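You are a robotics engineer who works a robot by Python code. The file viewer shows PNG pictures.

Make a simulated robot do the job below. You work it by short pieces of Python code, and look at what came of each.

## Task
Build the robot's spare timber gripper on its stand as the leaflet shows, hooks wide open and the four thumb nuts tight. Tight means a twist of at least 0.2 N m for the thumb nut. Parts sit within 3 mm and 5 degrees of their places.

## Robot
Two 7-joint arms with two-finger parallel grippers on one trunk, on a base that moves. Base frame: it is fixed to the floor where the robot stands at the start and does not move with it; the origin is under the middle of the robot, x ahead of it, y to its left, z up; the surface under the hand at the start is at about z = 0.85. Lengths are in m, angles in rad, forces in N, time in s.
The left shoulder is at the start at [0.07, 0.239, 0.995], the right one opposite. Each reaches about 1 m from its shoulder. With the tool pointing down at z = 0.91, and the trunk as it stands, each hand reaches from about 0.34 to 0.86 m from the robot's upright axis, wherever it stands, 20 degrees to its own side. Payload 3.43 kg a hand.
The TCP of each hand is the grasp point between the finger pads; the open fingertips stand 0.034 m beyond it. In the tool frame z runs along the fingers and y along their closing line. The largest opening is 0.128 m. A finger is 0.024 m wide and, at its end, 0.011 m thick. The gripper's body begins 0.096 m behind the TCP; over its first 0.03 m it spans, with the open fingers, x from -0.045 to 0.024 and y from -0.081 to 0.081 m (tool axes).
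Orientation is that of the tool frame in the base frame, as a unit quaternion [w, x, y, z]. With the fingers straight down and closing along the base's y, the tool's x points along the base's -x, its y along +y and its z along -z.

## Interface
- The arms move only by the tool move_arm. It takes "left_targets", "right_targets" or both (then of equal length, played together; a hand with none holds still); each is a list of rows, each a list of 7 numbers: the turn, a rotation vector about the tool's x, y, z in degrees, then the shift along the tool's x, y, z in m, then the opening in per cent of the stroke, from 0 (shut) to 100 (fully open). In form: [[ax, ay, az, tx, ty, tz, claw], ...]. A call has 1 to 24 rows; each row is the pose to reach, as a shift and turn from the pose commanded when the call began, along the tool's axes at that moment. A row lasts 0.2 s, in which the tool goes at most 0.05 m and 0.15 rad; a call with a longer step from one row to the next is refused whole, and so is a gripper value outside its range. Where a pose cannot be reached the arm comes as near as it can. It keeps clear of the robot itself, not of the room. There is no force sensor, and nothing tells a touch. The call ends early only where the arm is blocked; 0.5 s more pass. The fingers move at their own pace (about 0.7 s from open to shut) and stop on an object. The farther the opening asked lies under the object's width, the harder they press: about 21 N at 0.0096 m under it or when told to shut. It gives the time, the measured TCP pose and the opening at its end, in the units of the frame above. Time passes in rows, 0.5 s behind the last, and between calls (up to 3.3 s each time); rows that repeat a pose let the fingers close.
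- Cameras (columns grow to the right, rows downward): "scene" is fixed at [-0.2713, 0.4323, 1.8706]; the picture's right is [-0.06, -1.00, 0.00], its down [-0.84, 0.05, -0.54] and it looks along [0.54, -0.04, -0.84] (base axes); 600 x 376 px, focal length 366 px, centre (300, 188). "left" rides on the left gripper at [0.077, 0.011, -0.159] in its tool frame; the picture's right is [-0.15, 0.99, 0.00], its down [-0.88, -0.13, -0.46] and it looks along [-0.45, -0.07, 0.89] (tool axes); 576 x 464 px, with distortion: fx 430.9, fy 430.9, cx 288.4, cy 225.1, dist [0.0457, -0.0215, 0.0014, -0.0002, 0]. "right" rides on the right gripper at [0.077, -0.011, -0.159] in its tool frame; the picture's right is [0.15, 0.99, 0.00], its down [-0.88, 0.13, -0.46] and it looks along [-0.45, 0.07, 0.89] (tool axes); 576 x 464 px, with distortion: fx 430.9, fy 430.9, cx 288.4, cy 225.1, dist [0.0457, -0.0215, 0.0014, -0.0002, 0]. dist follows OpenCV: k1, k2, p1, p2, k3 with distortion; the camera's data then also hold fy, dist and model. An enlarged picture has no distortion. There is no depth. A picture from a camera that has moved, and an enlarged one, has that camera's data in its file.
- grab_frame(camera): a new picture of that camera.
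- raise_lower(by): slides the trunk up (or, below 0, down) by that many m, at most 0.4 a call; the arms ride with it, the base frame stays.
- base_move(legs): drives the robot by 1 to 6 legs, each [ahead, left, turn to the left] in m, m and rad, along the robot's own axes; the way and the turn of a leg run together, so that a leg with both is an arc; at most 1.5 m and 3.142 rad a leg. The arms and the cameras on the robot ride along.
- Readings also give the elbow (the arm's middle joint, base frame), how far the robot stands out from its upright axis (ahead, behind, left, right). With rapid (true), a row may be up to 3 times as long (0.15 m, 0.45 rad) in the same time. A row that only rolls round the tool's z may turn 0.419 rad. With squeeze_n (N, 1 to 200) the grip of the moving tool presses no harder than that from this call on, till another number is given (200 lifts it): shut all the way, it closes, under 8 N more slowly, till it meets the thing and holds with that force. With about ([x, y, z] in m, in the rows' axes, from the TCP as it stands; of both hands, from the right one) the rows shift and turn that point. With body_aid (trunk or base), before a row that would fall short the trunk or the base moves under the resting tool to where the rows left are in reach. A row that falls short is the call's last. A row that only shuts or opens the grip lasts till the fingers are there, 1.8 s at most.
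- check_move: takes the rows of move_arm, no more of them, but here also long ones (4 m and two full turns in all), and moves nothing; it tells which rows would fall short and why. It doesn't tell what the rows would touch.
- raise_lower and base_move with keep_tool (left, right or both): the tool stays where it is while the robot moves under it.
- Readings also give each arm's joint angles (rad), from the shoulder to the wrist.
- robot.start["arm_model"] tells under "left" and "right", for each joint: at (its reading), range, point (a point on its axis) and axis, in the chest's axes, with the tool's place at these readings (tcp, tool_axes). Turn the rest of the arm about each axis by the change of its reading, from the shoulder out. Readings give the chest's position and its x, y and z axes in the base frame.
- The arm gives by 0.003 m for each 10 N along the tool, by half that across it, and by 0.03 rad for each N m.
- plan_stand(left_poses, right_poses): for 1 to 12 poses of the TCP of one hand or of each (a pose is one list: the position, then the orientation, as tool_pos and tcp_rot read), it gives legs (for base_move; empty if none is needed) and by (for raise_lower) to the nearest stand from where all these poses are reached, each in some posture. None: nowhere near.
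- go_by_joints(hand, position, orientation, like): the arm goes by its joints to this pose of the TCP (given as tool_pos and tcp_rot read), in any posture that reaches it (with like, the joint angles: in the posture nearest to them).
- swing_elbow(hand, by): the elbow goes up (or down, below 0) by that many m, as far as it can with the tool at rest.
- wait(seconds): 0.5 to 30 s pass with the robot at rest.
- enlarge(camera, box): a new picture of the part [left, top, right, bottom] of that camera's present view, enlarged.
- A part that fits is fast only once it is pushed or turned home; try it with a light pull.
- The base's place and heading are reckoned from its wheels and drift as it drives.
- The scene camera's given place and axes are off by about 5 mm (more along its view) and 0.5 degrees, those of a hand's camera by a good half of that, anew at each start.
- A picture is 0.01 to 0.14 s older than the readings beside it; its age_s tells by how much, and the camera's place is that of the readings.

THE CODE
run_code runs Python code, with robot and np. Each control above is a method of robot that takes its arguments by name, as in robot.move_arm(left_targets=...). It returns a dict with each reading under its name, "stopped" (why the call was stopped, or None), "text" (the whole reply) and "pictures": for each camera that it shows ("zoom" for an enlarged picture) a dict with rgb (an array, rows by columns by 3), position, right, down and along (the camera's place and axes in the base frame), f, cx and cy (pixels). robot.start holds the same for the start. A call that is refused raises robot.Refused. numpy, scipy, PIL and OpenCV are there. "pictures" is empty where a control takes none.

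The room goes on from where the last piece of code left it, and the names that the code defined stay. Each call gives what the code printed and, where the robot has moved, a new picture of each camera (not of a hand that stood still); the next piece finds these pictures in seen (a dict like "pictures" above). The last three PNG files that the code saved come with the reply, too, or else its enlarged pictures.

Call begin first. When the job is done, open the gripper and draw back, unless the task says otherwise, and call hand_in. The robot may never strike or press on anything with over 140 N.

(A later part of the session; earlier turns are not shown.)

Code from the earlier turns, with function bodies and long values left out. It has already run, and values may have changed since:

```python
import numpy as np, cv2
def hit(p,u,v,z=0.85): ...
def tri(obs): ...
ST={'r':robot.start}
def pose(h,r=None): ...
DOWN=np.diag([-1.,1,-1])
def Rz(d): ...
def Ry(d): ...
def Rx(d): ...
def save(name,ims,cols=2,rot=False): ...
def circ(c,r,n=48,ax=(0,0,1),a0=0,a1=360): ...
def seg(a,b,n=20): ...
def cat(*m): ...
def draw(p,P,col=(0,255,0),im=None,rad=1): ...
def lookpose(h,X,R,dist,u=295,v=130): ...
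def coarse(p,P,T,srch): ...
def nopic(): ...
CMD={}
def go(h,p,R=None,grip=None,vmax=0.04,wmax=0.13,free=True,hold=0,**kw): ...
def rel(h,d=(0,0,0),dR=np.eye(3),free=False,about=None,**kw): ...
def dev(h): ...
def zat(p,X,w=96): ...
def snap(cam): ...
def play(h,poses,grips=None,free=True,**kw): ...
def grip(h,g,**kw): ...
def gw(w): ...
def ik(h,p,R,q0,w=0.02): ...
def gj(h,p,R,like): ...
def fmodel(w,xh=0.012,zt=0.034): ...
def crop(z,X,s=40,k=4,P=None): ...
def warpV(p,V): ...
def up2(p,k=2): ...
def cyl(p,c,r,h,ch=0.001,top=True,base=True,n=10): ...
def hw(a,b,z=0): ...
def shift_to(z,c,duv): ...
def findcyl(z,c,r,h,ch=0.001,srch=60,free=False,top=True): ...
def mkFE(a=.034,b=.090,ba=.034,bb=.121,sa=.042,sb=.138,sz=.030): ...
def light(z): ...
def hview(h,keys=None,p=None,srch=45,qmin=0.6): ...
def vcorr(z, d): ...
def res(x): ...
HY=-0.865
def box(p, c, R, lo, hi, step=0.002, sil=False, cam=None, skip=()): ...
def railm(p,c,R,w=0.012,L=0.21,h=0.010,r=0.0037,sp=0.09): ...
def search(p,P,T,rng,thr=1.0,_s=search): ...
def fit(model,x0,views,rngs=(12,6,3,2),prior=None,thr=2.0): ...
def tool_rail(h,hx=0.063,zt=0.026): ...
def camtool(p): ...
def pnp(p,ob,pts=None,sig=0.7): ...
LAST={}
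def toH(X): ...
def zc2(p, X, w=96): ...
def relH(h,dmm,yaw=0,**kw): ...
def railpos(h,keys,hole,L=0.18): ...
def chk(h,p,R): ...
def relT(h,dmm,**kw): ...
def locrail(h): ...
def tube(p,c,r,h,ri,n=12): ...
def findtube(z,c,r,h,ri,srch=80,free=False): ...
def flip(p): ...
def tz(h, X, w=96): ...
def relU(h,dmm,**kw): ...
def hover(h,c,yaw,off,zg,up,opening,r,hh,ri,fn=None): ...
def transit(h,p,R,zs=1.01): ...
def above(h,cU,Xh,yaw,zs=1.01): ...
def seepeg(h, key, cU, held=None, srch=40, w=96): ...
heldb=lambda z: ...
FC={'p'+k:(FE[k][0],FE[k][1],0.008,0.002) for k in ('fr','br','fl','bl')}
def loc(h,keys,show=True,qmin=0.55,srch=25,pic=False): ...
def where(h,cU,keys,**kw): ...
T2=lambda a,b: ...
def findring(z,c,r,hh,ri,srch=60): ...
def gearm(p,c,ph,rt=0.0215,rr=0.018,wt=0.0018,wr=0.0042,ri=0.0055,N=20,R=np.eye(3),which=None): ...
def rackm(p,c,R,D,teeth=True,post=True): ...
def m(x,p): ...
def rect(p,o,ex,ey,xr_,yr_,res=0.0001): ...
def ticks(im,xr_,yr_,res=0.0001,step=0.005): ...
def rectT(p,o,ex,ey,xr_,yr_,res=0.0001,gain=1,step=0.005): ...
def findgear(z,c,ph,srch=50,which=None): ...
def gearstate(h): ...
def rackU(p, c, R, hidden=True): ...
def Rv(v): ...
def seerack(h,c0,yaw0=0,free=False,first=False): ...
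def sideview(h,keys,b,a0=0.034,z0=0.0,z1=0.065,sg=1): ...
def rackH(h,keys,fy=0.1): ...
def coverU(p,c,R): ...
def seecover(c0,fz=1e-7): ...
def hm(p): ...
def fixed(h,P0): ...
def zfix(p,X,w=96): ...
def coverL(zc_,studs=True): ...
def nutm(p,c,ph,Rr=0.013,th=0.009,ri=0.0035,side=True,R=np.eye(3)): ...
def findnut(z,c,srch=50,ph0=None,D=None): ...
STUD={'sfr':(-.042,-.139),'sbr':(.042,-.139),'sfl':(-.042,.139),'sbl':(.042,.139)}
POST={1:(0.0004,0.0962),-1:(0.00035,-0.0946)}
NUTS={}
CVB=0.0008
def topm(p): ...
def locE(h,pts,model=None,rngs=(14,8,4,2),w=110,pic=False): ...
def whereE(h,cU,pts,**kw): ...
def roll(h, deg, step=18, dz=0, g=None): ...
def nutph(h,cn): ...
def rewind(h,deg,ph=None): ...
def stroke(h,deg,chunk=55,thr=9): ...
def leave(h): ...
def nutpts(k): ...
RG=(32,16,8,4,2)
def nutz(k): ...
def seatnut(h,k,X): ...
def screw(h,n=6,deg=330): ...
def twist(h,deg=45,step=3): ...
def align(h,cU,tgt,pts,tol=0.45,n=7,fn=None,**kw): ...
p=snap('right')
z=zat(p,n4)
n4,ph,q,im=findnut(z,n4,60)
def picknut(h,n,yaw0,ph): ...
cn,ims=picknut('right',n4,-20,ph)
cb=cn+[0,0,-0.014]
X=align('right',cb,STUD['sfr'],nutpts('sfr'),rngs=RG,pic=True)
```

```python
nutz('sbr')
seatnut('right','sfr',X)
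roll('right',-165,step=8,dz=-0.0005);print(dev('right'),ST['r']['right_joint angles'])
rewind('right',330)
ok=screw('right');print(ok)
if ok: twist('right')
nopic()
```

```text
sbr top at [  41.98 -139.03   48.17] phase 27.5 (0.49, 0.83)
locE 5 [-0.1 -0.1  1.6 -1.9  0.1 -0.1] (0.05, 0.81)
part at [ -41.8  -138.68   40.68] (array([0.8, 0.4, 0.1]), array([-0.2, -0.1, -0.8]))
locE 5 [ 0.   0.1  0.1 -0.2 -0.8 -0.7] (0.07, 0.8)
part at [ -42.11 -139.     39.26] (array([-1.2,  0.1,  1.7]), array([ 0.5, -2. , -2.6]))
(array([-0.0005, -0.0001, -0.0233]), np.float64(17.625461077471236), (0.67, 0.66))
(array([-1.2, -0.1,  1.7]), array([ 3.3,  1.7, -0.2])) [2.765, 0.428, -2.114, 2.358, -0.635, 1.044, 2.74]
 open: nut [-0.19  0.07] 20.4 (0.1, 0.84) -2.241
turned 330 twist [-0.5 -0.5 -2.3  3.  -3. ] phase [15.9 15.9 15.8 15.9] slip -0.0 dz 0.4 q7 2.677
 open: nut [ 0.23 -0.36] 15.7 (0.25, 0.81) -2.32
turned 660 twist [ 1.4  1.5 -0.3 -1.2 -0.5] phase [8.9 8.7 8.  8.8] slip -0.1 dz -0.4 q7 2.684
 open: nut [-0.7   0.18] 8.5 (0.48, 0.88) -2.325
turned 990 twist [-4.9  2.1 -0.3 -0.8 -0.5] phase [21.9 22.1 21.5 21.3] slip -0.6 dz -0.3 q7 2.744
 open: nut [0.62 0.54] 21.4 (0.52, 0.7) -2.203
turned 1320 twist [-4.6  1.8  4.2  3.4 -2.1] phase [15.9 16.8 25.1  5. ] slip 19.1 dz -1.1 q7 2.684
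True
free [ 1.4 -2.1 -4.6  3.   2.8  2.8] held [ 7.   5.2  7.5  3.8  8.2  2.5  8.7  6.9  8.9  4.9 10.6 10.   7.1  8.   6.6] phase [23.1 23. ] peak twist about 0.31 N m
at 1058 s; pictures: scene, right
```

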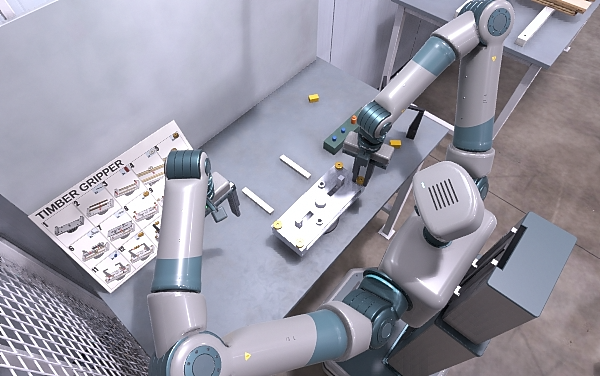

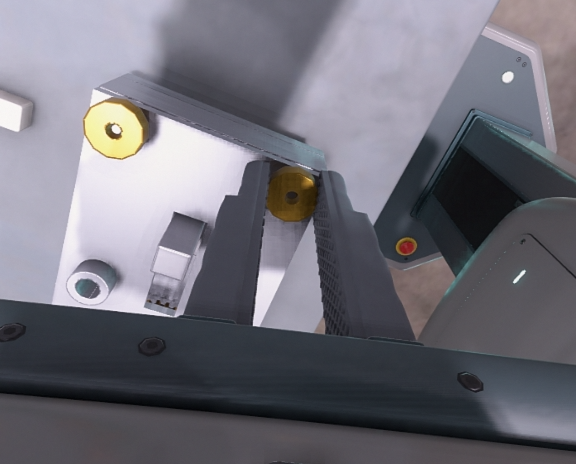

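```python
def tighten(h,deg=120,step=5,back=150):
    if back:
        grip(h,gw(0.037));roll(h,back,step=22)
    else: grip(h,gw(0.037))
    base=[]
    for j in range(5): roll(h,-3);base.append(dev(h)[1][2])
    c,p0,q,im=nutph(h,cn)
    if np.hypot(*c[:2])>0.0007 and q[1]>0.4: relU(h,[c[0]*800,c[1]*800,0])
    grip(h,0);ph=nutph(h,cn)[1];turn=0;T=[];A=[]
    for j in range(int(deg/step)):
        roll(h,-step);p2=nutph(h,cn)[1];turn+=step-((p2-ph+10)%30-10);ph=p2;T.append(dev(h)[1][2]);A.append(round(turn))
    grip(h,gw(0.037));p1=nutph(h,cn)[1]
    top=np.sort(T)[-4:].mean()-np.mean(base)
    print('free',np.array(base),'\nheld',np.array(T),'\nnut turned',A,'net (mod 30)',round((p0+deg-p1+10)%30-10,1),'peak about',round(top/30,2),'N m')
tighten('right',150,5,200);nopic()
```

```text
free [ 2.3  2.  -0.5  2.8 -0.2] 
held [ 6.   9.7  5.9 10.7  9.4 13.5  9.4 11.3 10.9 12.5  8.9 14.1  6.6 11.8  8.1 12.6  1.   2.8  2.3 -2.6  0.6 12.5 12.4  6.7 11.5  4.2  4.4  4.8  3.7
 -3.1] 
nut turned [1, 5, 10, 15, 20, 24, 29, 34, 39, 44, 49, 52, 55, 56, 57, 57, 57, 57, 57, 57, 57, 59, 59, 59, 60, 60, 60, 60, 60, 59] net (mod 30) -0.5 peak about 0.4 N m
at 1085 s; pictures: scene, right
```

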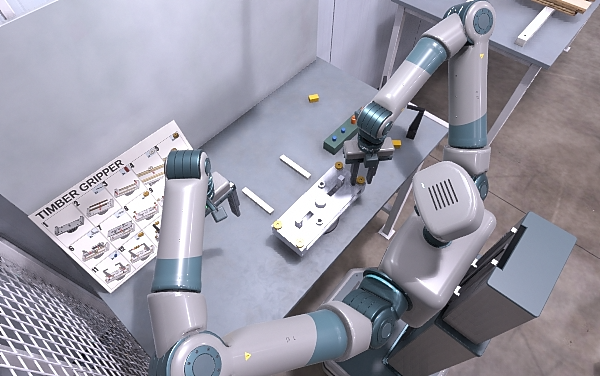

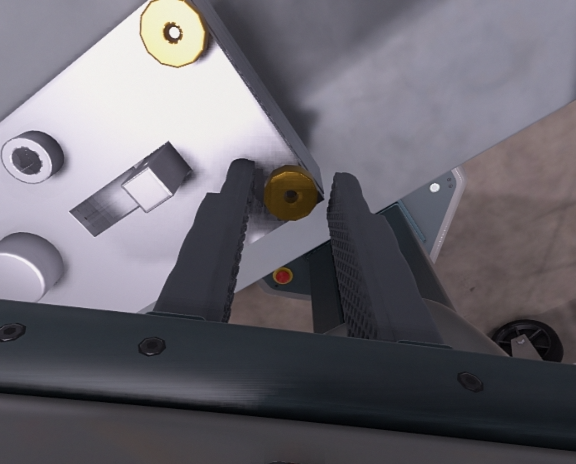

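```python
NUTS['sfr']=1;cn=np.array([0,0,-0.0234])
def renut(h,k,yaw):
    R=Rz(yaw)@DOWN;X=hw(*STUD[k],0.048+0.0234);transit(h,X+[0,0,0.02],R,1.03);grip(h,gw(0.040))
    c0=cn-[0,0,0.02];c,ph,q,im=findnut(tz(h,c0),c0,50);print(k,c*1e3,ph,q);assert q[1]>0.3 and np.hypot(*c[:2])<0.004
    relU(h,[c[0]*1e3,c[1]*1e3,0]);rel(h,[0,0,-0.02],vmax=0.01)
    tighten(h,130,5,0);rel(h,[0,0,0.075],vmax=0.02)
rel('right',[0,0,0.075],vmax=0.02);roll('right',150,step=22)
renut('right','sbr',-30)
go('right',[0.55,-0.28,1.08],Rz(-90)@DOWN,grip=100)
renut('left','sfl',30);roll('left',100,step=22)
renut('left','sbl',30)
go('left',[0.55,0.33,1.08],Rz(-60)@DOWN,grip=100);nopic()
```

```text
sbr [  1.4315  -0.3107 -43.4   ] 27.539091398805233 (0.21, 0.89)
free [ 2.9  1.  -0.8 -0.5 -2.1] 
held [ 5.1  6.2  3.1  1.3  6.9  7.8  7.8 14.7  7.6  5.2  2.2  4.4  1.1 -3.7  9.1 12.3  7.4  9.8 -0.6  3.1  5.1  0.8  1.5  4.4 13.8  7.1] 
nut turned [0, 0, 0, 0, 1, 1, 2, 3, 3, 3, 3, 3, 3, 3, 4, 5, 5, 6, 6, 6, 7, 6, 7, 6, 7, 8] net (mod 30) 7.8 peak about 0.42 N m
sfl [  4.4496   0.1871 -43.4   ] 11.790357644409657 (0.17, 0.08)
Traceback (most recent call last):
  File "code125", line 11, in <module>
    renut('left','sfl',30);roll('left',100,step=22)
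    ~~~~~^^^^^^^^^^^^^^^^^
  File "code125", line 5, in renut
    c0=cn-[0,0,0.02];c,ph,q,im=findnut(tz(h,c0),c0,50);print(k,c*1e3,ph,q);assert q[1]>0.3 and np.hypot(*c[:2])<0.004
                                                                                  ^^^^^^^^^^^^^^^^^^^^^^^^^^^^^^^^^^^
AssertionError
at 1127 s; pictures: scene, right, left, 2416_zoom.png, 2418_zoom.png, 2423_zoom.png
```

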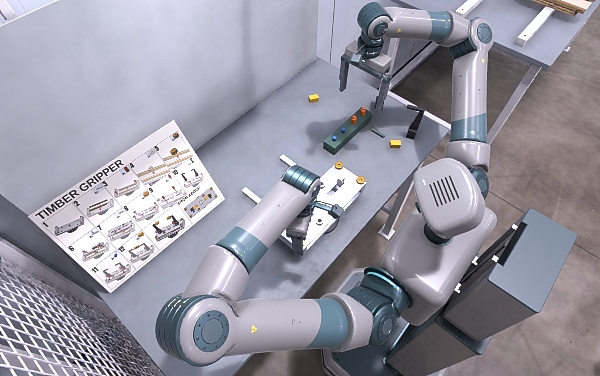

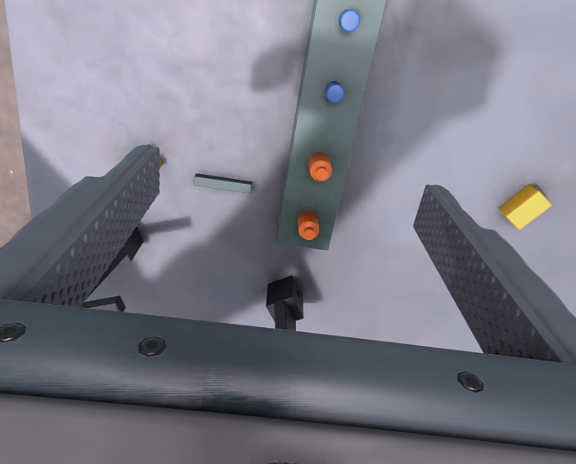

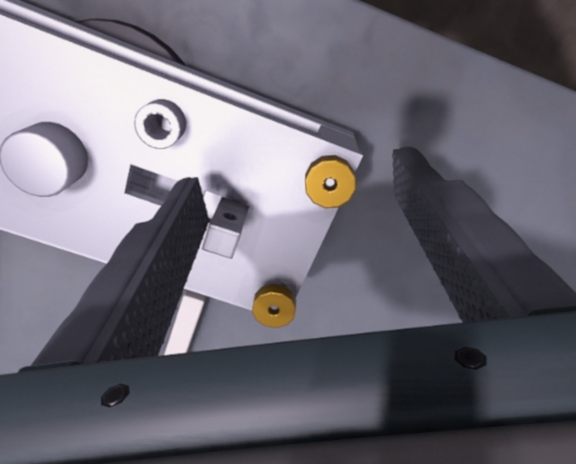

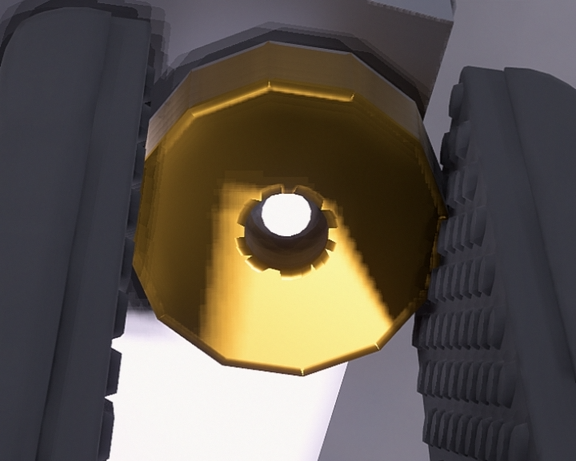

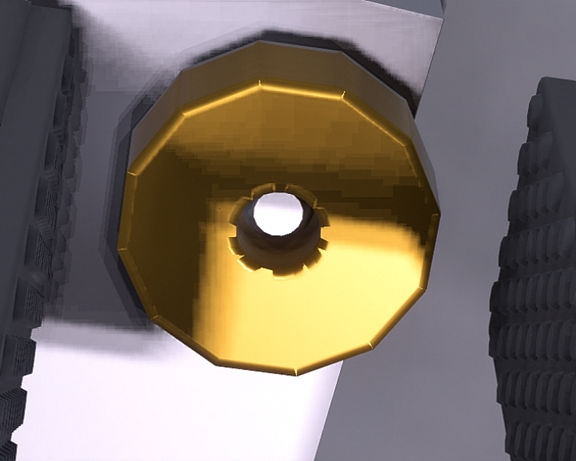

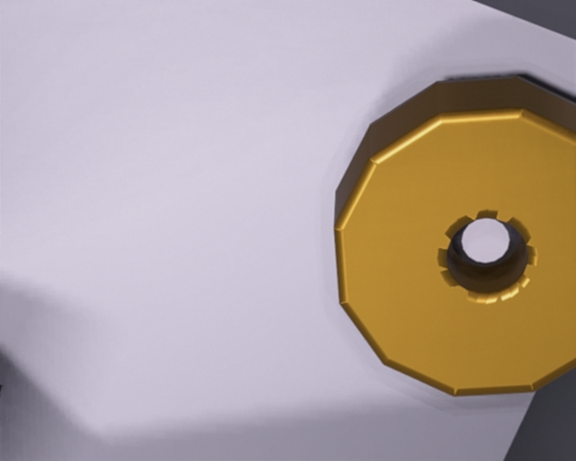

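```python
print(ST['r']['left_grip_width'],dev('left'))
grip('left',100);print(dev('left'));rel('left',[0,0,0.05],vmax=0.015);print(dev('left'))
R=Rz(90)@DOWN;go('left',lookpose('left',hw(0,0.11,0.034),R,0.27,v=140),R)
t,Rt=locE('left',[(-.058,.105,.034),(0,.15,.034),(.058,.105,.034),(-.058,.06,.034),(.058,.06,.034)],rngs=RG);p=LAST['p'];ex,ey=Rz(HY)[:,0],Rz(HY)[:,1]
z=zc2(p,hw(0,0.096,0.055),110);save('s1.png',[rectT(z,hw(0,0,0.066),ey,ex,(0.08,0.112),(-0.016,0.016)),z])
```

```text
0.0894 (array([  3.3, -14.6,   0.9]), array([-43.1,  -8.1, -33.2]))
(array([-0.3, -0.6, -2.1]), array([-5.3,  3.1, -4.4]))
(array([ 0. , -1.4, -1.5]), array([ 0.6,  2.3, -1.6]))
locE 5 [-1.1 -0.4  0.8  3.6 -0.3 -3.5] (0.07, 0.89)
at 1133 s; pictures: scene, left, s1.png
```

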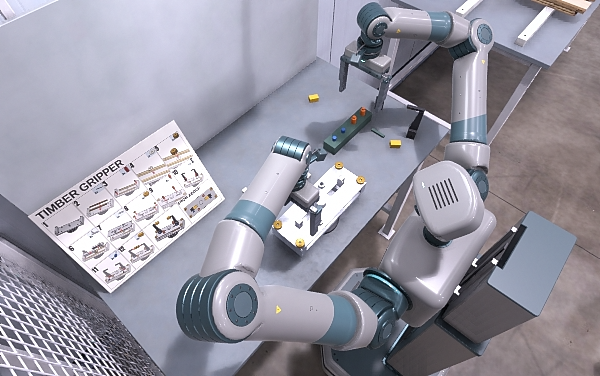

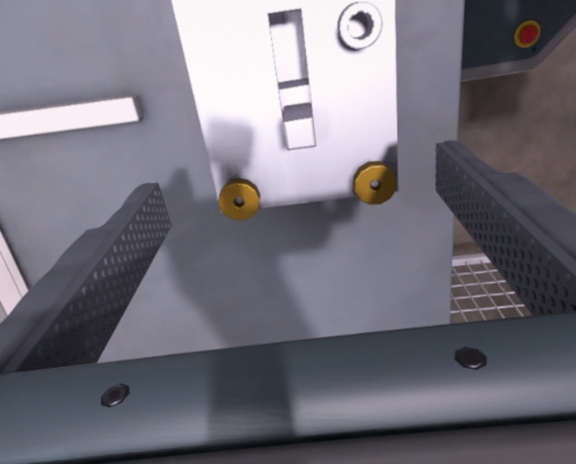

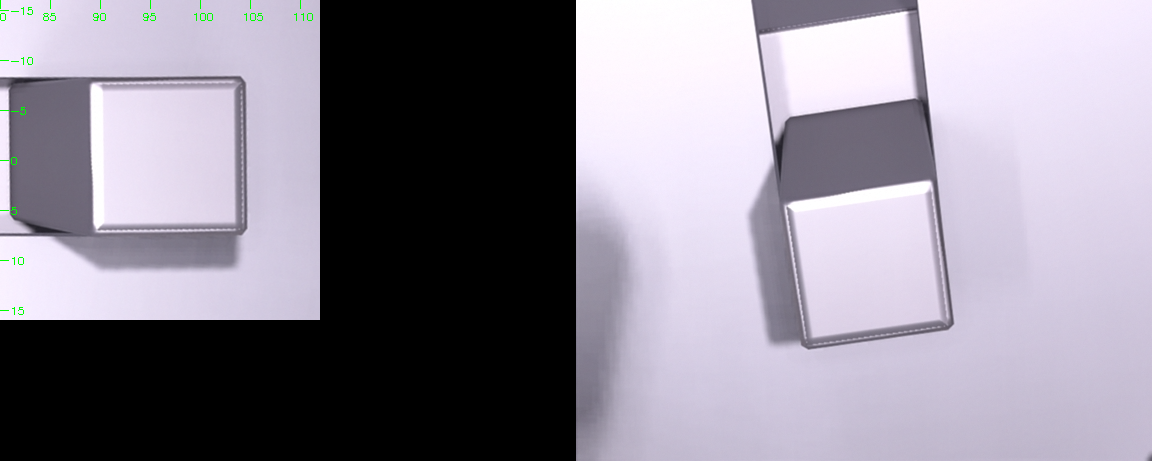

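```python
POST[1]=(-0.0005,0.0968)
def renut(h,k,yaw):
    grip(h,gw(0.040))
    R=Rz(yaw)@DOWN;X=hw(*STUD[k],0.048+0.0234);transit(h,X+[0,0,0.02],R,1.03)
    c0=cn-[0,0,0.02];c,ph,q,im=findnut(tz(h,c0),c0,50);print(k,c*1e3,ph,q);assert q[1]>0.3 and np.hypot(*c[:2])<0.004
    relU(h,[c[0]*1e3,c[1]*1e3,0]);rel(h,[0,0,-0.02],vmax=0.01)
    tighten(h,130,5,0);rel(h,[0,0,0.075],vmax=0.02)
renut('left','sfl',30);roll('left',100,step=22)
renut('left','sbl',30)
go('left',[0.55,0.33,1.08],Rz(-60)@DOWN,grip=100);nopic()
```

```text
sfl [  1.377   -0.5062 -43.4   ] 9.524639239705548 (0.25, 0.84)
free [3.1 3.8 1.3 5.9 4.4] 
held [ 0.4 -3.6  9.3 10.4 13.  10.4  7.4  6.8  3.   5.6  2.7  3.9 13.2 10.3 15.   7.2  8.9  4.   7.8  3.9  1.3 12.4  8.4  4.4  8.3  1.8] 
nut turned [1, 0, 1, 2, 2, 3, 4, 5, 4, 3, 4, 3, 5, 6, 7, 6, 6, 6, 6, 8, 7, 7, 9, 7, 9, 9] net (mod 30) 9.1 peak about 0.32 N m
sbl [  1.2959  -1.1414 -43.4   ] 26.542985314565215 (0.36, 0.78)
free [3.  3.7 0.  5.8 2.6] 
held [ 9.2  7.   9.2  5.9  9.   6.4  1.  -5.5 10.8 11.5  6.6  9.8  9.   6.2  5.   7.1  0.5  3.4 12.1  6.4 10.1  9.6  5.6  7.   2.6  1.7] 
nut turned [1, 1, 1, 2, 1, 2, 1, 1, 2, 4, 4, 5, 5, 5, 5, 5, 5, 6, 7, 6, 8, 8, 8, 8, 7, 9] net (mod 30) 7.9 peak about 0.27 N m
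at 1197 s; pictures: scene, left
```

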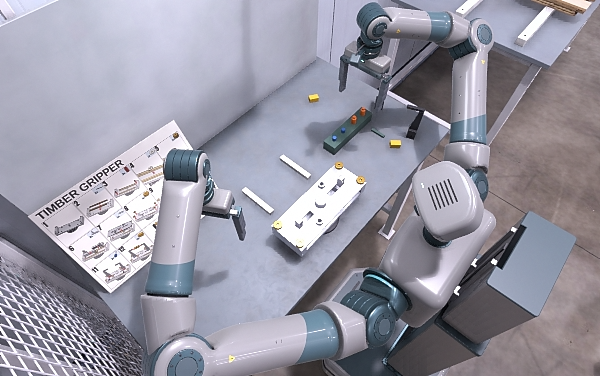

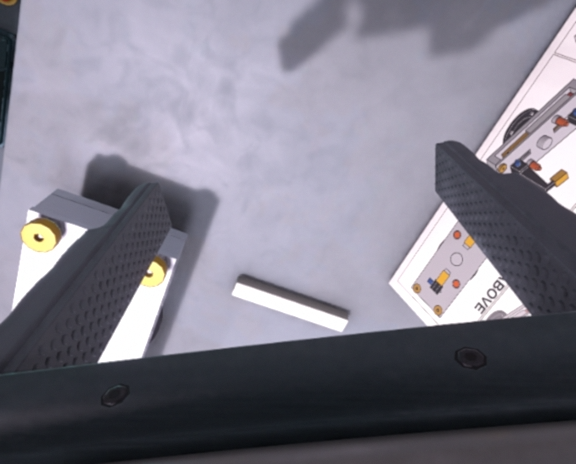

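```python
X=np.array([0.58,-0.30,0.895]);R=Ry(-35)@DOWN;pp=lookpose('right',X,R,0.28,v=120);print(pp)
go('right',[0.53,-0.28,1.06],DOWN);go('right',pp,R);pa=snap('right')
za=[zat(pa,X+[0,d,0],130) for d in (-0.05,0.06)]
R=Ry(10)@DOWN;go('right',[0.55,-0.29,1.06],DOWN);go('right',lookpose('right',X,R,0.28,v=120),R);pb=snap('right')
zb=[zat(pb,X+[0,d,0],150) for d in (-0.05,0.06)]
save('s1.png',za+zb)
```

```text
[ 0.5261 -0.3022  0.9957]
at 1205 s; pictures: scene, right, s1.png
```

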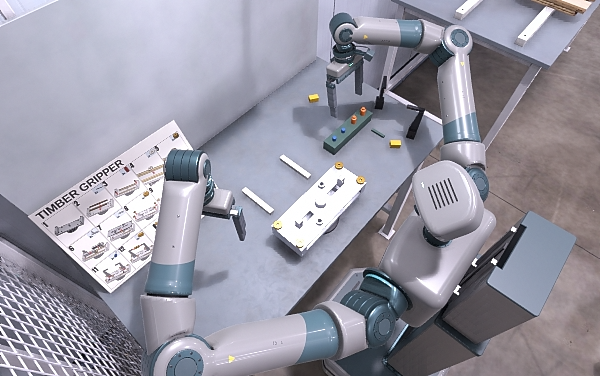

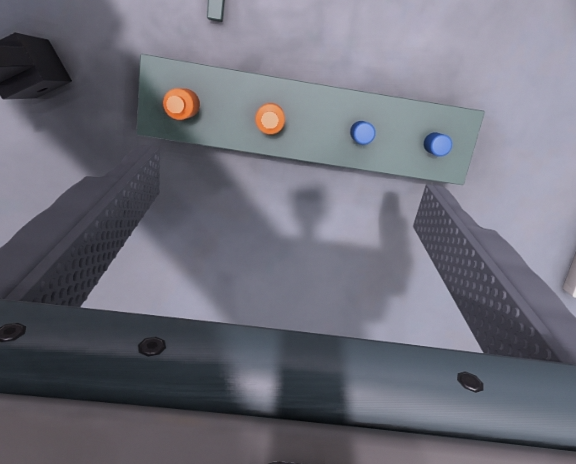

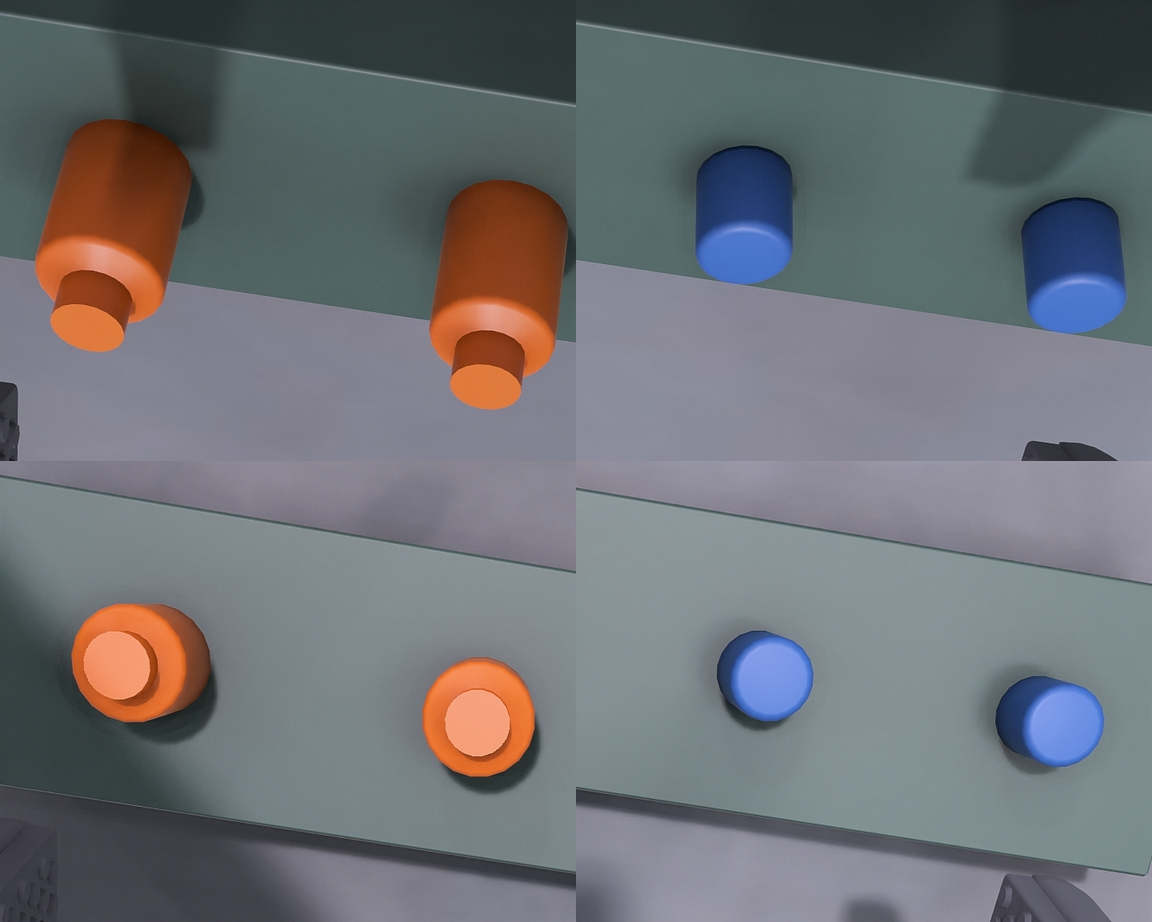

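```python
S1=tri([(za[0],87,328),(zb[0],116,204)]);S2=tri([(za[0],486,387),(zb[0],477,261)]);B1=tri([(za[1],168,258),(zb[1],194,216)]);B2=tri([(za[1],502,306),(zb[1],488,263)])
print(S1,S2,B1,B2,sep='\n')
def sensm(p,top,rn=0.005,hn=0.007,rb=0.009,hb=0.024,ch=0.002):
    top=np.array(top,float)
    return cat(circ(top,rn,32),cyl(p,top-[0,0,hn+hb],rb,hb,ch,top=False))
m=lambda x,p:sensm(p,[x[0],x[1],S2[0][2]],*x[2:])
x,q=fit(m,[S2[0][0],S2[0][1],.005,.007,.009,.024],[za[0]],rngs=(20,10,5,3,2));print(x,q);ims=[draw(za[0],m(x,za[0])[0])];SD=x[2:]
m=lambda x,p:cyl(p,[x[0],x[1],B1[0][2]-x[3]],x[2],x[3],0.001,top=False)
x,q=fit(m,[B1[0][0],B1[0][1],.007,.015],[za[1]],rngs=(20,10,5,3,2));print(x,q);ims.append(draw(za[1],m(x,za[1])[0]));save('s1.png',ims)
```

```text
(array([ 0.5782, -0.3734,  0.9188]), [0.7491527225630911, 0.686742332718912])
(array([ 0.579 , -0.3183,  0.9188]), [0.9306367945055598, 0.8433953769256354])
(array([ 0.5796, -0.2585,  0.9038]), [0.14343923779565643, 0.12587578864732007])
(array([ 0.5804, -0.2082,  0.9033]), [1.417765754838686, 1.264897122673581])
[ 0.579  -0.3185  0.0049  0.0066  0.0089  0.0234] (0.1, 0.93)
[ 0.5798 -0.2585  0.0069  0.0151] (0.23, 0.94)
at 1205 s; pictures: s1.png
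```

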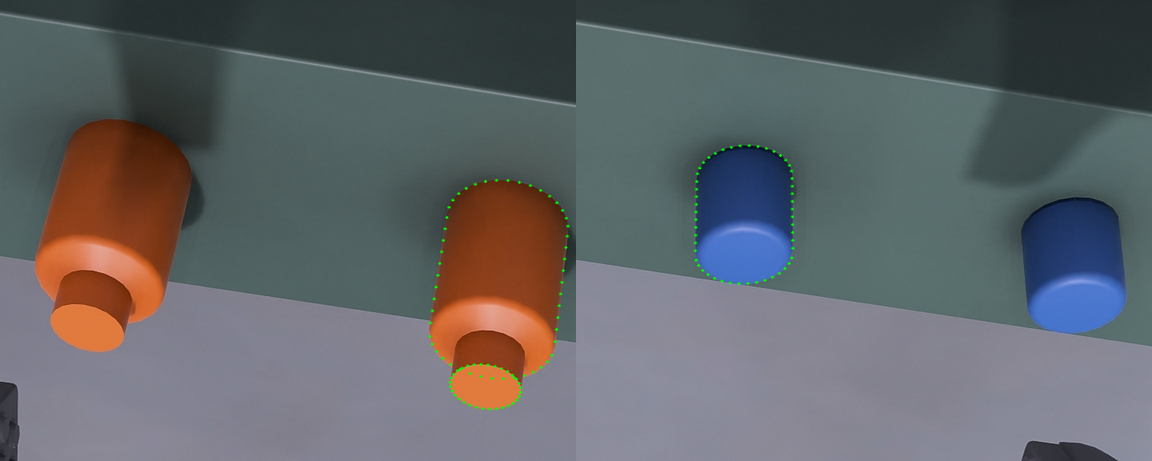

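```python
def findsens(z,top,srch=50):
    top=np.array(top,float);d,s=coarse(z,*sensm(z,top,*SD),srch);c=shift_to(z,top,d);m=lambda x,p:sensm(p,[x[0],x[1],top[2]],*SD)
    x,q=fit(m,c[:2],[z],rngs=(6,3,2));return np.array([x[0],x[1],top[2]]),q,draw(z,m(x,z)[0])
def picksens(S):
    h='right';R=Rz(HY-90)@DOWN;grip(h,gw(0.034));transit(h,np.array([S[0],S[1],0.9258+0.032]),R,1.0)
    c0=np.array([0,0,-0.039]);c,q,im=findsens(tz(h,c0-[0,0,.012]),c0);print('hover',c*1e3,q);assert q[1]>0.5 and np.hypot(*c[:2])<0.004
    relU(h,[c[0]*1e3,c[1]*1e3,0]);rel(h,[0,0,-0.032],vmax=0.012);print(grip(h,0),dev(h));zt=0.9188-0.5*(CMD[h][0][2]+pose(h)[0][2])
    rel(h,[0,0,0.03],vmax=0.006);print(dev(h));rel(h,[0,0,0.06])
    c0=np.array([0,0,zt]);c,q,im2=findsens(tz(h,c0-[0,0,.015]),c0,25);print('held',c*1e3,q);return c,im2
cs,im2=picksens(S2[0])
cb=cs-[0,0,0.030]
above('right',cb,hw(0.038,-0.0491,0.046+0.022),HY-90,1.04)
X=hw(0.02,-0.03,0.055);R=Rz(HY-90)@Ry(-50)@DOWN;pp=lookpose('left',X,R,0.38,v=135);print(toH(pp+R@[0,0,0.034]));go('left',pp,R)
pl=snap('left');zl=zat(pl,hw(0.038,-0.0491,0.06));save('s1.png',[im2,zl])
```

```text
hover [  0.9022   0.7366 -39.    ] (0.75, 0.54)
0.0166 (array([ 0.2, -1.7, -0.4]), array([ 0.2,  0.1, -3. ]))
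(array([ 0.3,  0.4, -1. ]), array([-1.7, -0.7, -3. ]))
held [-0.3926  0.1633 -6.7793] (0.82, 0.42)
[0.0176 0.1176 0.1492]
at 1221 s; pictures: scene, right, left, s1.png
```

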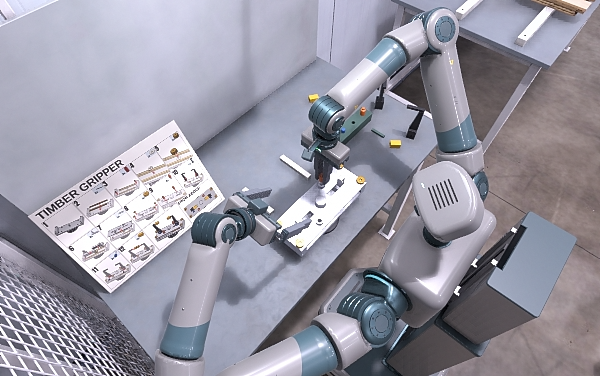

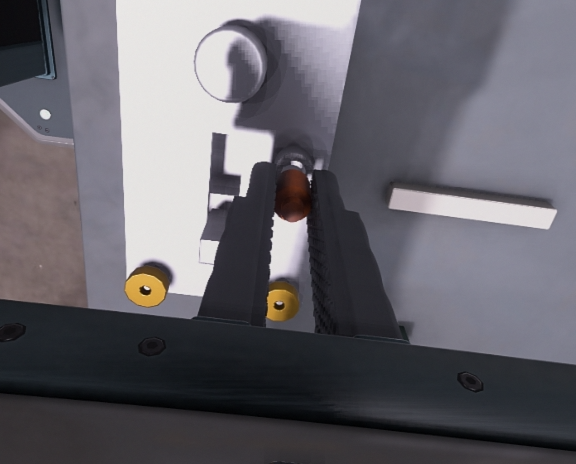

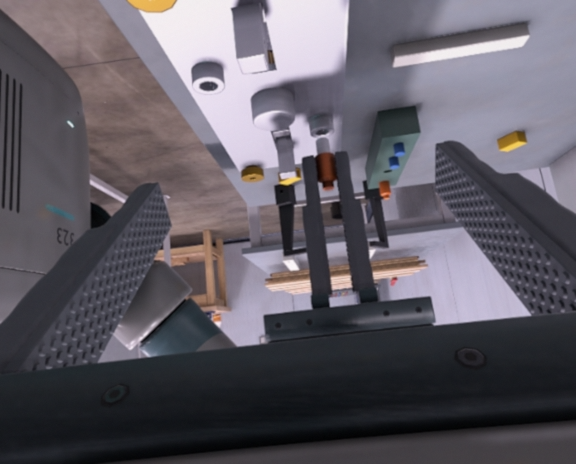

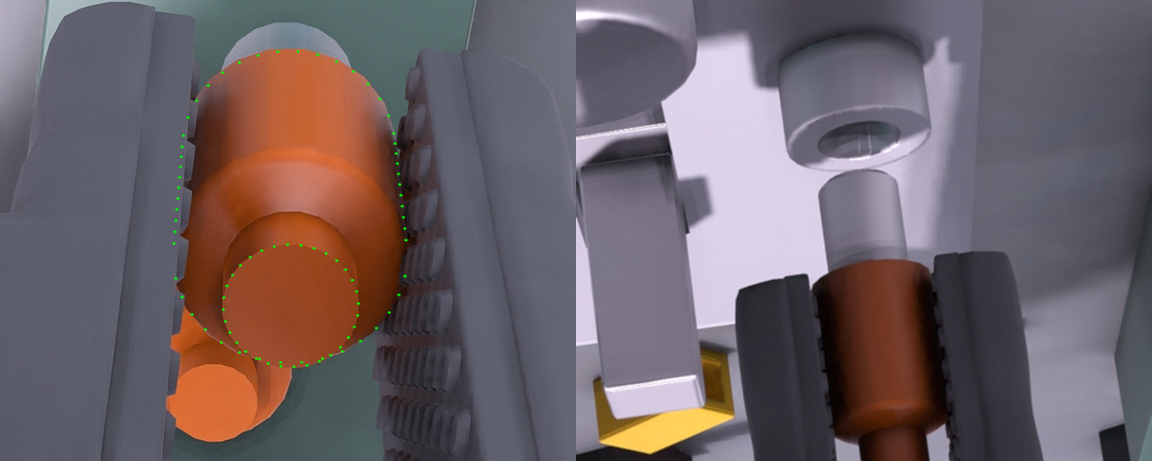

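```python
PS=[(0.038,-0.04,0.046),(0.058,0.005,0.034),(-0.058,0.0,0.034),(-0.058,-0.08,0.034),(-0.015,-0.15,0.034)]
relH('right',[0,0,-3])
X=align('right',cb,(0.038,-0.0491),PS,rngs=RG,pic=True,tol=0.35)
pl=snap('left');zl=zat(pl,hw(0.038,-0.0491,0.06));save('s1.png',[LAST['ims'][0],zl])
```

```text
locE 5 [-0.5  1.9  0.4 -7.1  0.4  1.4] (0.22, 0.61)
part at [ 37.42 -48.75  65.63] (array([ 0.6, -0.1,  0.2]), array([-1.7, -0.7, -3. ]))
locE 5 [-0.   2.6  0.9 -6.3 -2.3  1. ] (0.26, 0.61)
part at [ 37.81 -47.62  65.7 ] (array([ 1.4,  1.6, -0.3]), array([-1.7, -0.7, -3. ]))
locE 5 [-1.2  2.   0.1 -5.7 -0.1  1.9] (0.24, 0.61)
part at [ 37.53 -49.03  64.79] (array([-0.5,  0.5, -0.9]), array([-1.7, -0.7, -3. ]))
locE 5 [-1.5  1.3 -1.6 -6.8 -0.1  1.7] (0.24, 0.63)
part at [ 38.01 -48.46  65.19] (array([-0.4,  1.5,  0.2]), array([-1.7, -0.7, -3. ]))
locE 5 [ 0.2  2.6  0.9 -7.4 -0.6  2.4] (0.25, 0.65)
part at [ 38.28 -49.55  65.66] (array([0.3, 0.6, 0.2]), array([-1.7, -0.7, -3. ]))
locE 5 [-0.6  2.6 -0.4 -5.9  0.   1.3] (0.25, 0.62)
part at [ 37.88 -49.51  64.95] (array([-0.6, -1.3, -1.5]), array([-1.7, -0.7, -3. ]))
locE 5 [-2.4  2.  -0.  -8.3 -3.1  1.5] (0.22, 0.61)
part at [ 38.12 -48.91  65.28] (array([-0.6,  1.5,  0.2]), array([-1.7, -0.7, -3. ]))
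at 1227 s; pictures: scene, right, s1.png
```

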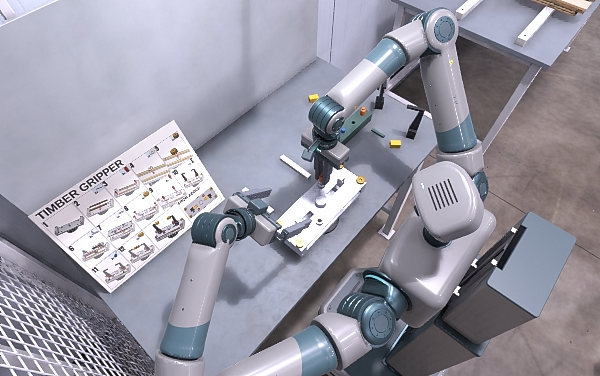

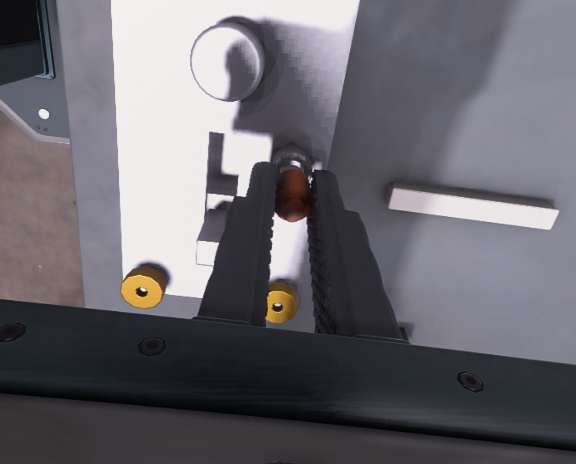

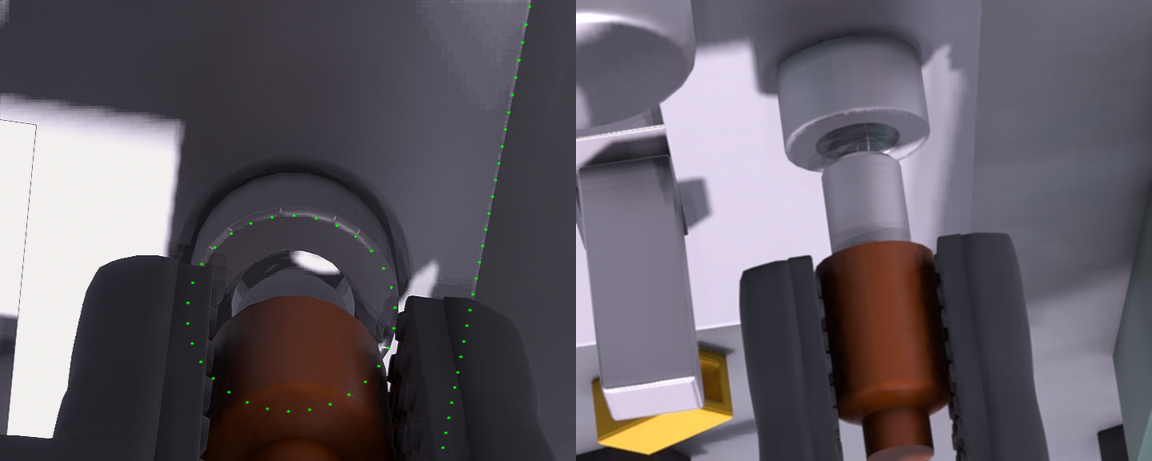

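```python
relH('right',[0,0,-9],vmax=0.002);X=whereE('right',cb,PS,rngs=RG)
assert X[2]<58
for d in (-7,-3,-2,-2):
    relH('right',[0,0,d],vmax=0.002);X=whereE('right',cb,PS,rngs=RG);print(findsens(tz('right',cs-[0,0,.015]),cs,25)[:2])
pl=snap('left');zl=zat(pl,hw(0.038,-0.0491,0.06));save('s1.png',[zl])
```

```text
locE 5 [-0.9  2.1 -1.2 -7.1  0.4  2.1] (0.23, 0.64)
part at [ 37.81 -48.84  55.84] (array([-1.1,  1.3, -1.1]), array([-1.7, -0.7, -3. ]))
locE 5 [ 3.9  0.2 -0.2  0.  20.1 -1.4] (0.13, 0.66)
part at [ 38.59 -49.41  47.22] (array([ 0.3,  0.4, -0.6]), array([-1.7, -0.7, -3. ]))
(array([-0.0004,  0.0002, -0.0068]), (1.05, 0.42))
locE 5 [ -7.2   3.2   1.9  -9.  -27.7   2. ] (0.32, 0.61)
part at [ 37.03 -48.94  48.12] (array([-0.4,  0.8,  0.1]), array([-0.9, -2.5, -3. ]))
(array([-0.0003,  0.0002, -0.0068]), (0.66, 0.61))
locE 5 [-14.1   2.8   1.3 -10.6 -63.5   2.3] (0.29, 0.56)
part at [ 36.55 -48.23  49.27] (array([0.7, 1. , 1.6]), array([-0.9, -2.5, -3. ]))
(array([-0.0004,  0.0002, -0.0068]), (0.63, 0.58))
locE 5 [-14.4   3.5   1.3 -12.3 -64.6   2.5] (0.29, 0.53)
part at [ 36.54 -47.91  49.41] (array([0.6, 0.9, 3.6]), array([-1.7, -0.7, -0.4]))
(array([-0.0004,  0.0002, -0.0068]), (0.84, 0.55))
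at 1233 s; pictures: scene, right, s1.png
```

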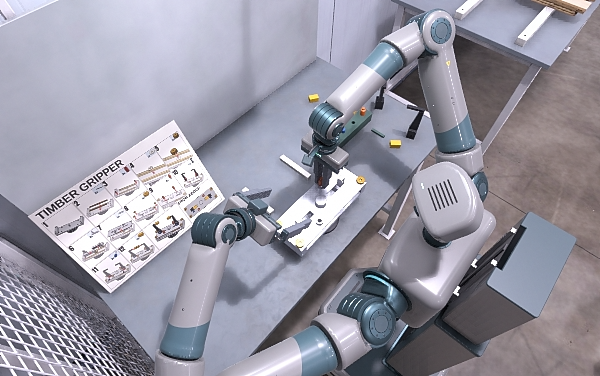

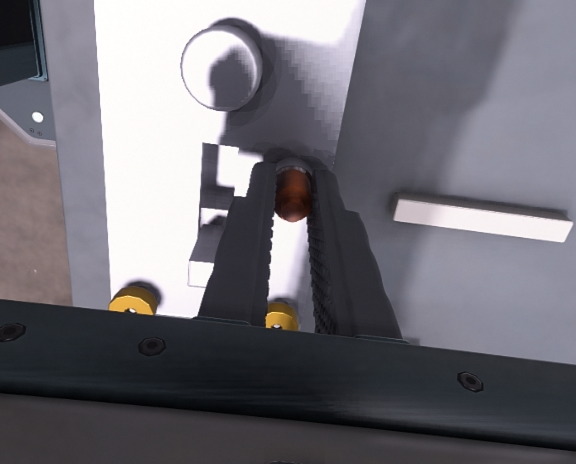

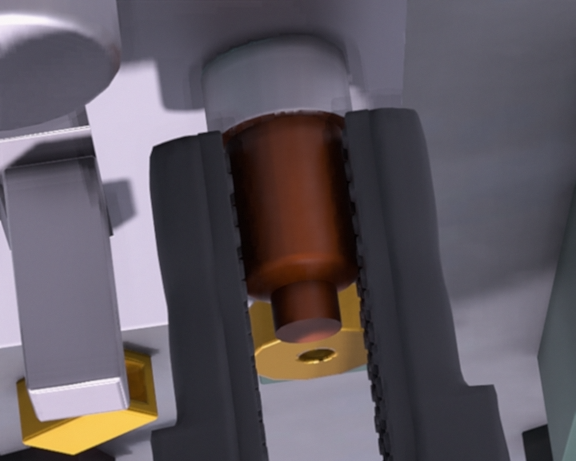

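```python
def zb_(h,cU):
    t,R=pose(h);return np.round(toH(t+R@DOWN@cU)*1e3,1),round(toH(CMD[h][0]+CMD[h][1]@DOWN@cU)[2]*1e3,1)
print(zb_('right',cb));ims=[zl]
for d in (3.7,1.5,1.0):
    relH('right',[0,0,d]);print(zb_('right',cb))
ims.append(zat(pl,hw(0.038,-0.0491,0.06)));save('s1.png',ims)
```

```text
(array([ 39.5, -49.3,  45.5]), np.float64(41.9))
(array([ 39.5, -49.3,  45.5]), np.float64(45.6))
(array([ 39.5, -49.3,  45.5]), np.float64(47.1))
(array([ 39.5, -49.3,  45.5]), np.float64(48.1))
at 1234 s; pictures: scene, s1.png
```

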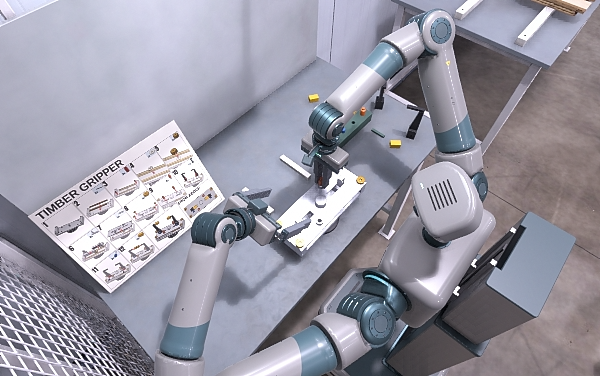

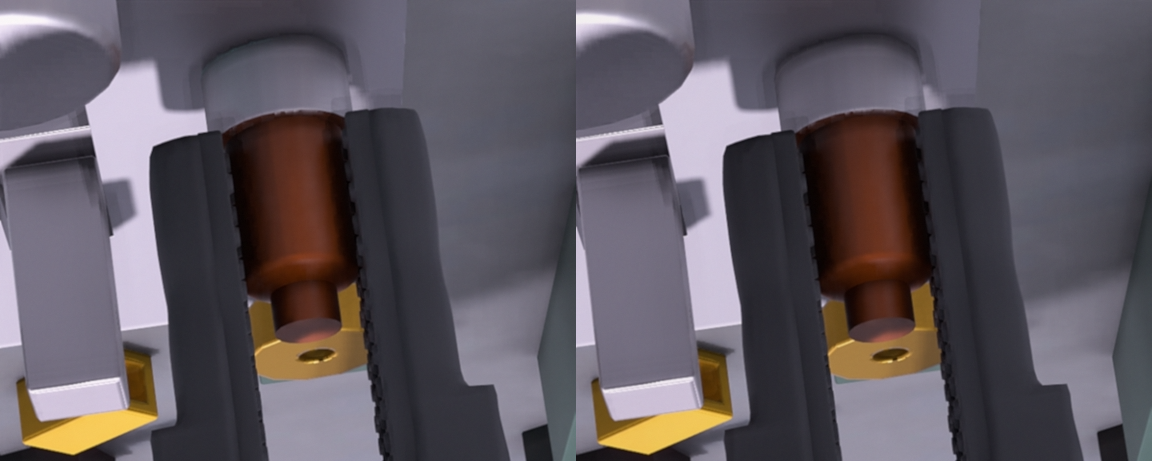

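```python
relH('right',[0,0,-4.5]);relH('right',[0,0,2]);grip('right',gw(0.032));relH('right',[0,0,70],vmax=0.02)
X=hw(-0.03,0.06,0.055);R=Rz(HY-90)@Ry(-50)@DOWN;pp=lookpose('left',X,R,0.38,v=135);go('left',pp,R);print(ST['r']['stands out'])
cs,im2=picksens(S1[0]);cb=cs-[0,0,0.030]
above('right',cb,hw(-0.0381,0.0508,0.046+0.019),HY-90,1.05)
FC['kbr']=None
def topm(p):
    W_=lambda a,b,z=0.034:hw(a,b+CVB,z);m=[]
    for s in (1,-1):
        m+=[seg(W_(s*.058,-.15),W_(s*.058,.15),150),seg(W_(-.058,s*.15),W_(.058,s*.15),60)]
    if FC['kfl']: m.append(circ(hw(*FC['kfl'][:3]),0.011,60))
    m.append(box(p,hw(*POST[1],0),Rz(HY),[-.0079,-.0079,.036],[.0079,.0079,.066],step=(16,16,16),sil=True,skip=((0,0,0),(0,1,0),(1,0,0),(1,1,0))))
    return cat(*m)
PS=[(-0.038,0.058,0.046),(-0.058,0.10,0.034),(0.058,0.10,0.034),(0.058,0.02,0.034),(0,0.0968,0.055)]
X=whereE('right',cb,PS,rngs=RG,pic=True)
pl=snap('left');zl=zat(pl,hw(-0.0381,0.0508,0.06));save('s1.png',[im2,LAST['ims'][0],LAST['ims'][-1],zl])
```

```text
[0.468, 0.299, 0.737, 0.405]
hover [  0.5273   0.701  -39.    ] (0.9, 0.5)
Traceback (most recent call last):
  File "code134", line 4, in <module>
    cs,im2=picksens(S1[0]);cb=cs-[0,0,0.030]
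           ~~~~~~~~^^^^^^^
  File "code130", line 7, in picksens
    c0=np.array([0,0,-0.039]);c,q,im=findsens(tz(h,c0-[0,0,.012]),c0);print('hover',c*1e3,q);assert q[1]>0.5 and np.hypot(*c[:2])<0.004
                                                                                                    ^^^^^^^^^^^^^^^^^^^^^^^^^^^^^^^^^^^
AssertionError
at 1243 s; pictures: scene, right, left, 2709_zoom.png
```

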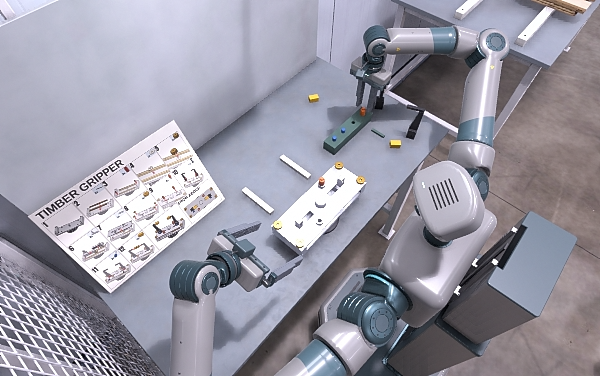

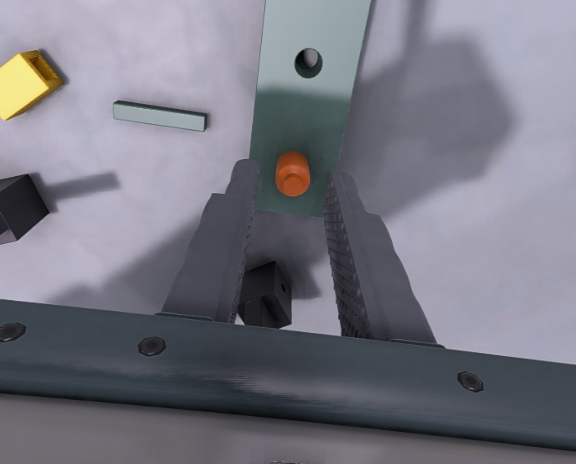

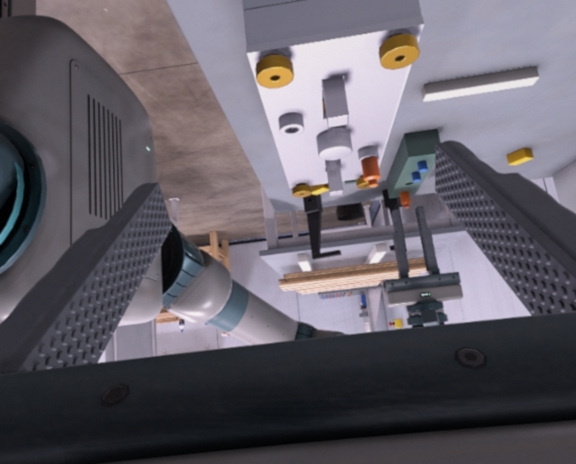

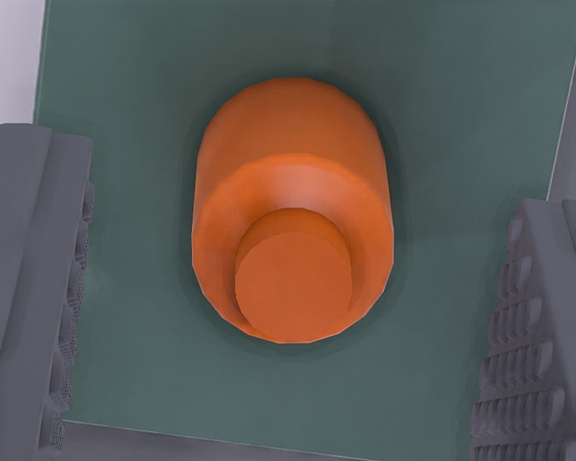

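```python
h='right';relU(h,[0.5,0.7,0]);rel(h,[0,0,-0.032],vmax=0.012);print(grip(h,0),dev(h));zt=0.9188-0.5*(CMD[h][0][2]+pose(h)[0][2])
rel(h,[0,0,0.03],vmax=0.006);rel(h,[0,0,0.06])
c0=np.array([0,0,zt]);cs,q,im2=findsens(tz(h,c0-[0,0,.015]),c0,25);print('held',cs*1e3,q);cb=cs-[0,0,0.030]
above('right',cb,hw(-0.0381,0.0508,0.046+0.019),HY-90,1.05)
def topm(p):
    W_=lambda a,b,z=0.034:hw(a,b+CVB,z);m=[]
    for s in (1,-1):
        m+=[seg(W_(s*.058,-.15),W_(s*.058,.15),150),seg(W_(-.058,s*.15),W_(.058,s*.15),60)]
    m.append(circ(hw(*FC['kfl'][:3]),0.011,60))
    m.append(box(p,hw(*POST[1],0),Rz(HY),[-.0079,-.0079,.036],[.0079,.0079,.066],step=(16,16,16),sil=True,skip=((0,0,0),(0,1,0),(1,0,0),(1,1,0))))
    return cat(*m)
PS=[(-0.038,0.058,0.046),(-0.058,0.10,0.034),(0.058,0.10,0.034),(0.058,0.02,0.034),(0,0.0968,0.055)]
X=whereE('right',cb,PS,rngs=RG,pic=True)
pl=snap('left');zl=zat(pl,hw(-0.0381,0.0508,0.06));save('s1.png',[im2,LAST['ims'][0],LAST['ims'][-1],zl])
```

```text
0.0167 (array([-0.2,  0. ,  0.6]), array([-2.4,  1. , -0.6]))
held [ 0.8522  0.1768 -7.1959] (0.91, 0.39)
locE 5 [ 0.6 -0.   1.   0.   2.3  0.9] (0.18, 0.66)
part at [-39.75  50.78  65.6 ] (array([-0.1,  0.1,  0.3]), array([-3.1,  2.7, -0.6]))
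at 1251 s; pictures: scene, right, s1.png
```

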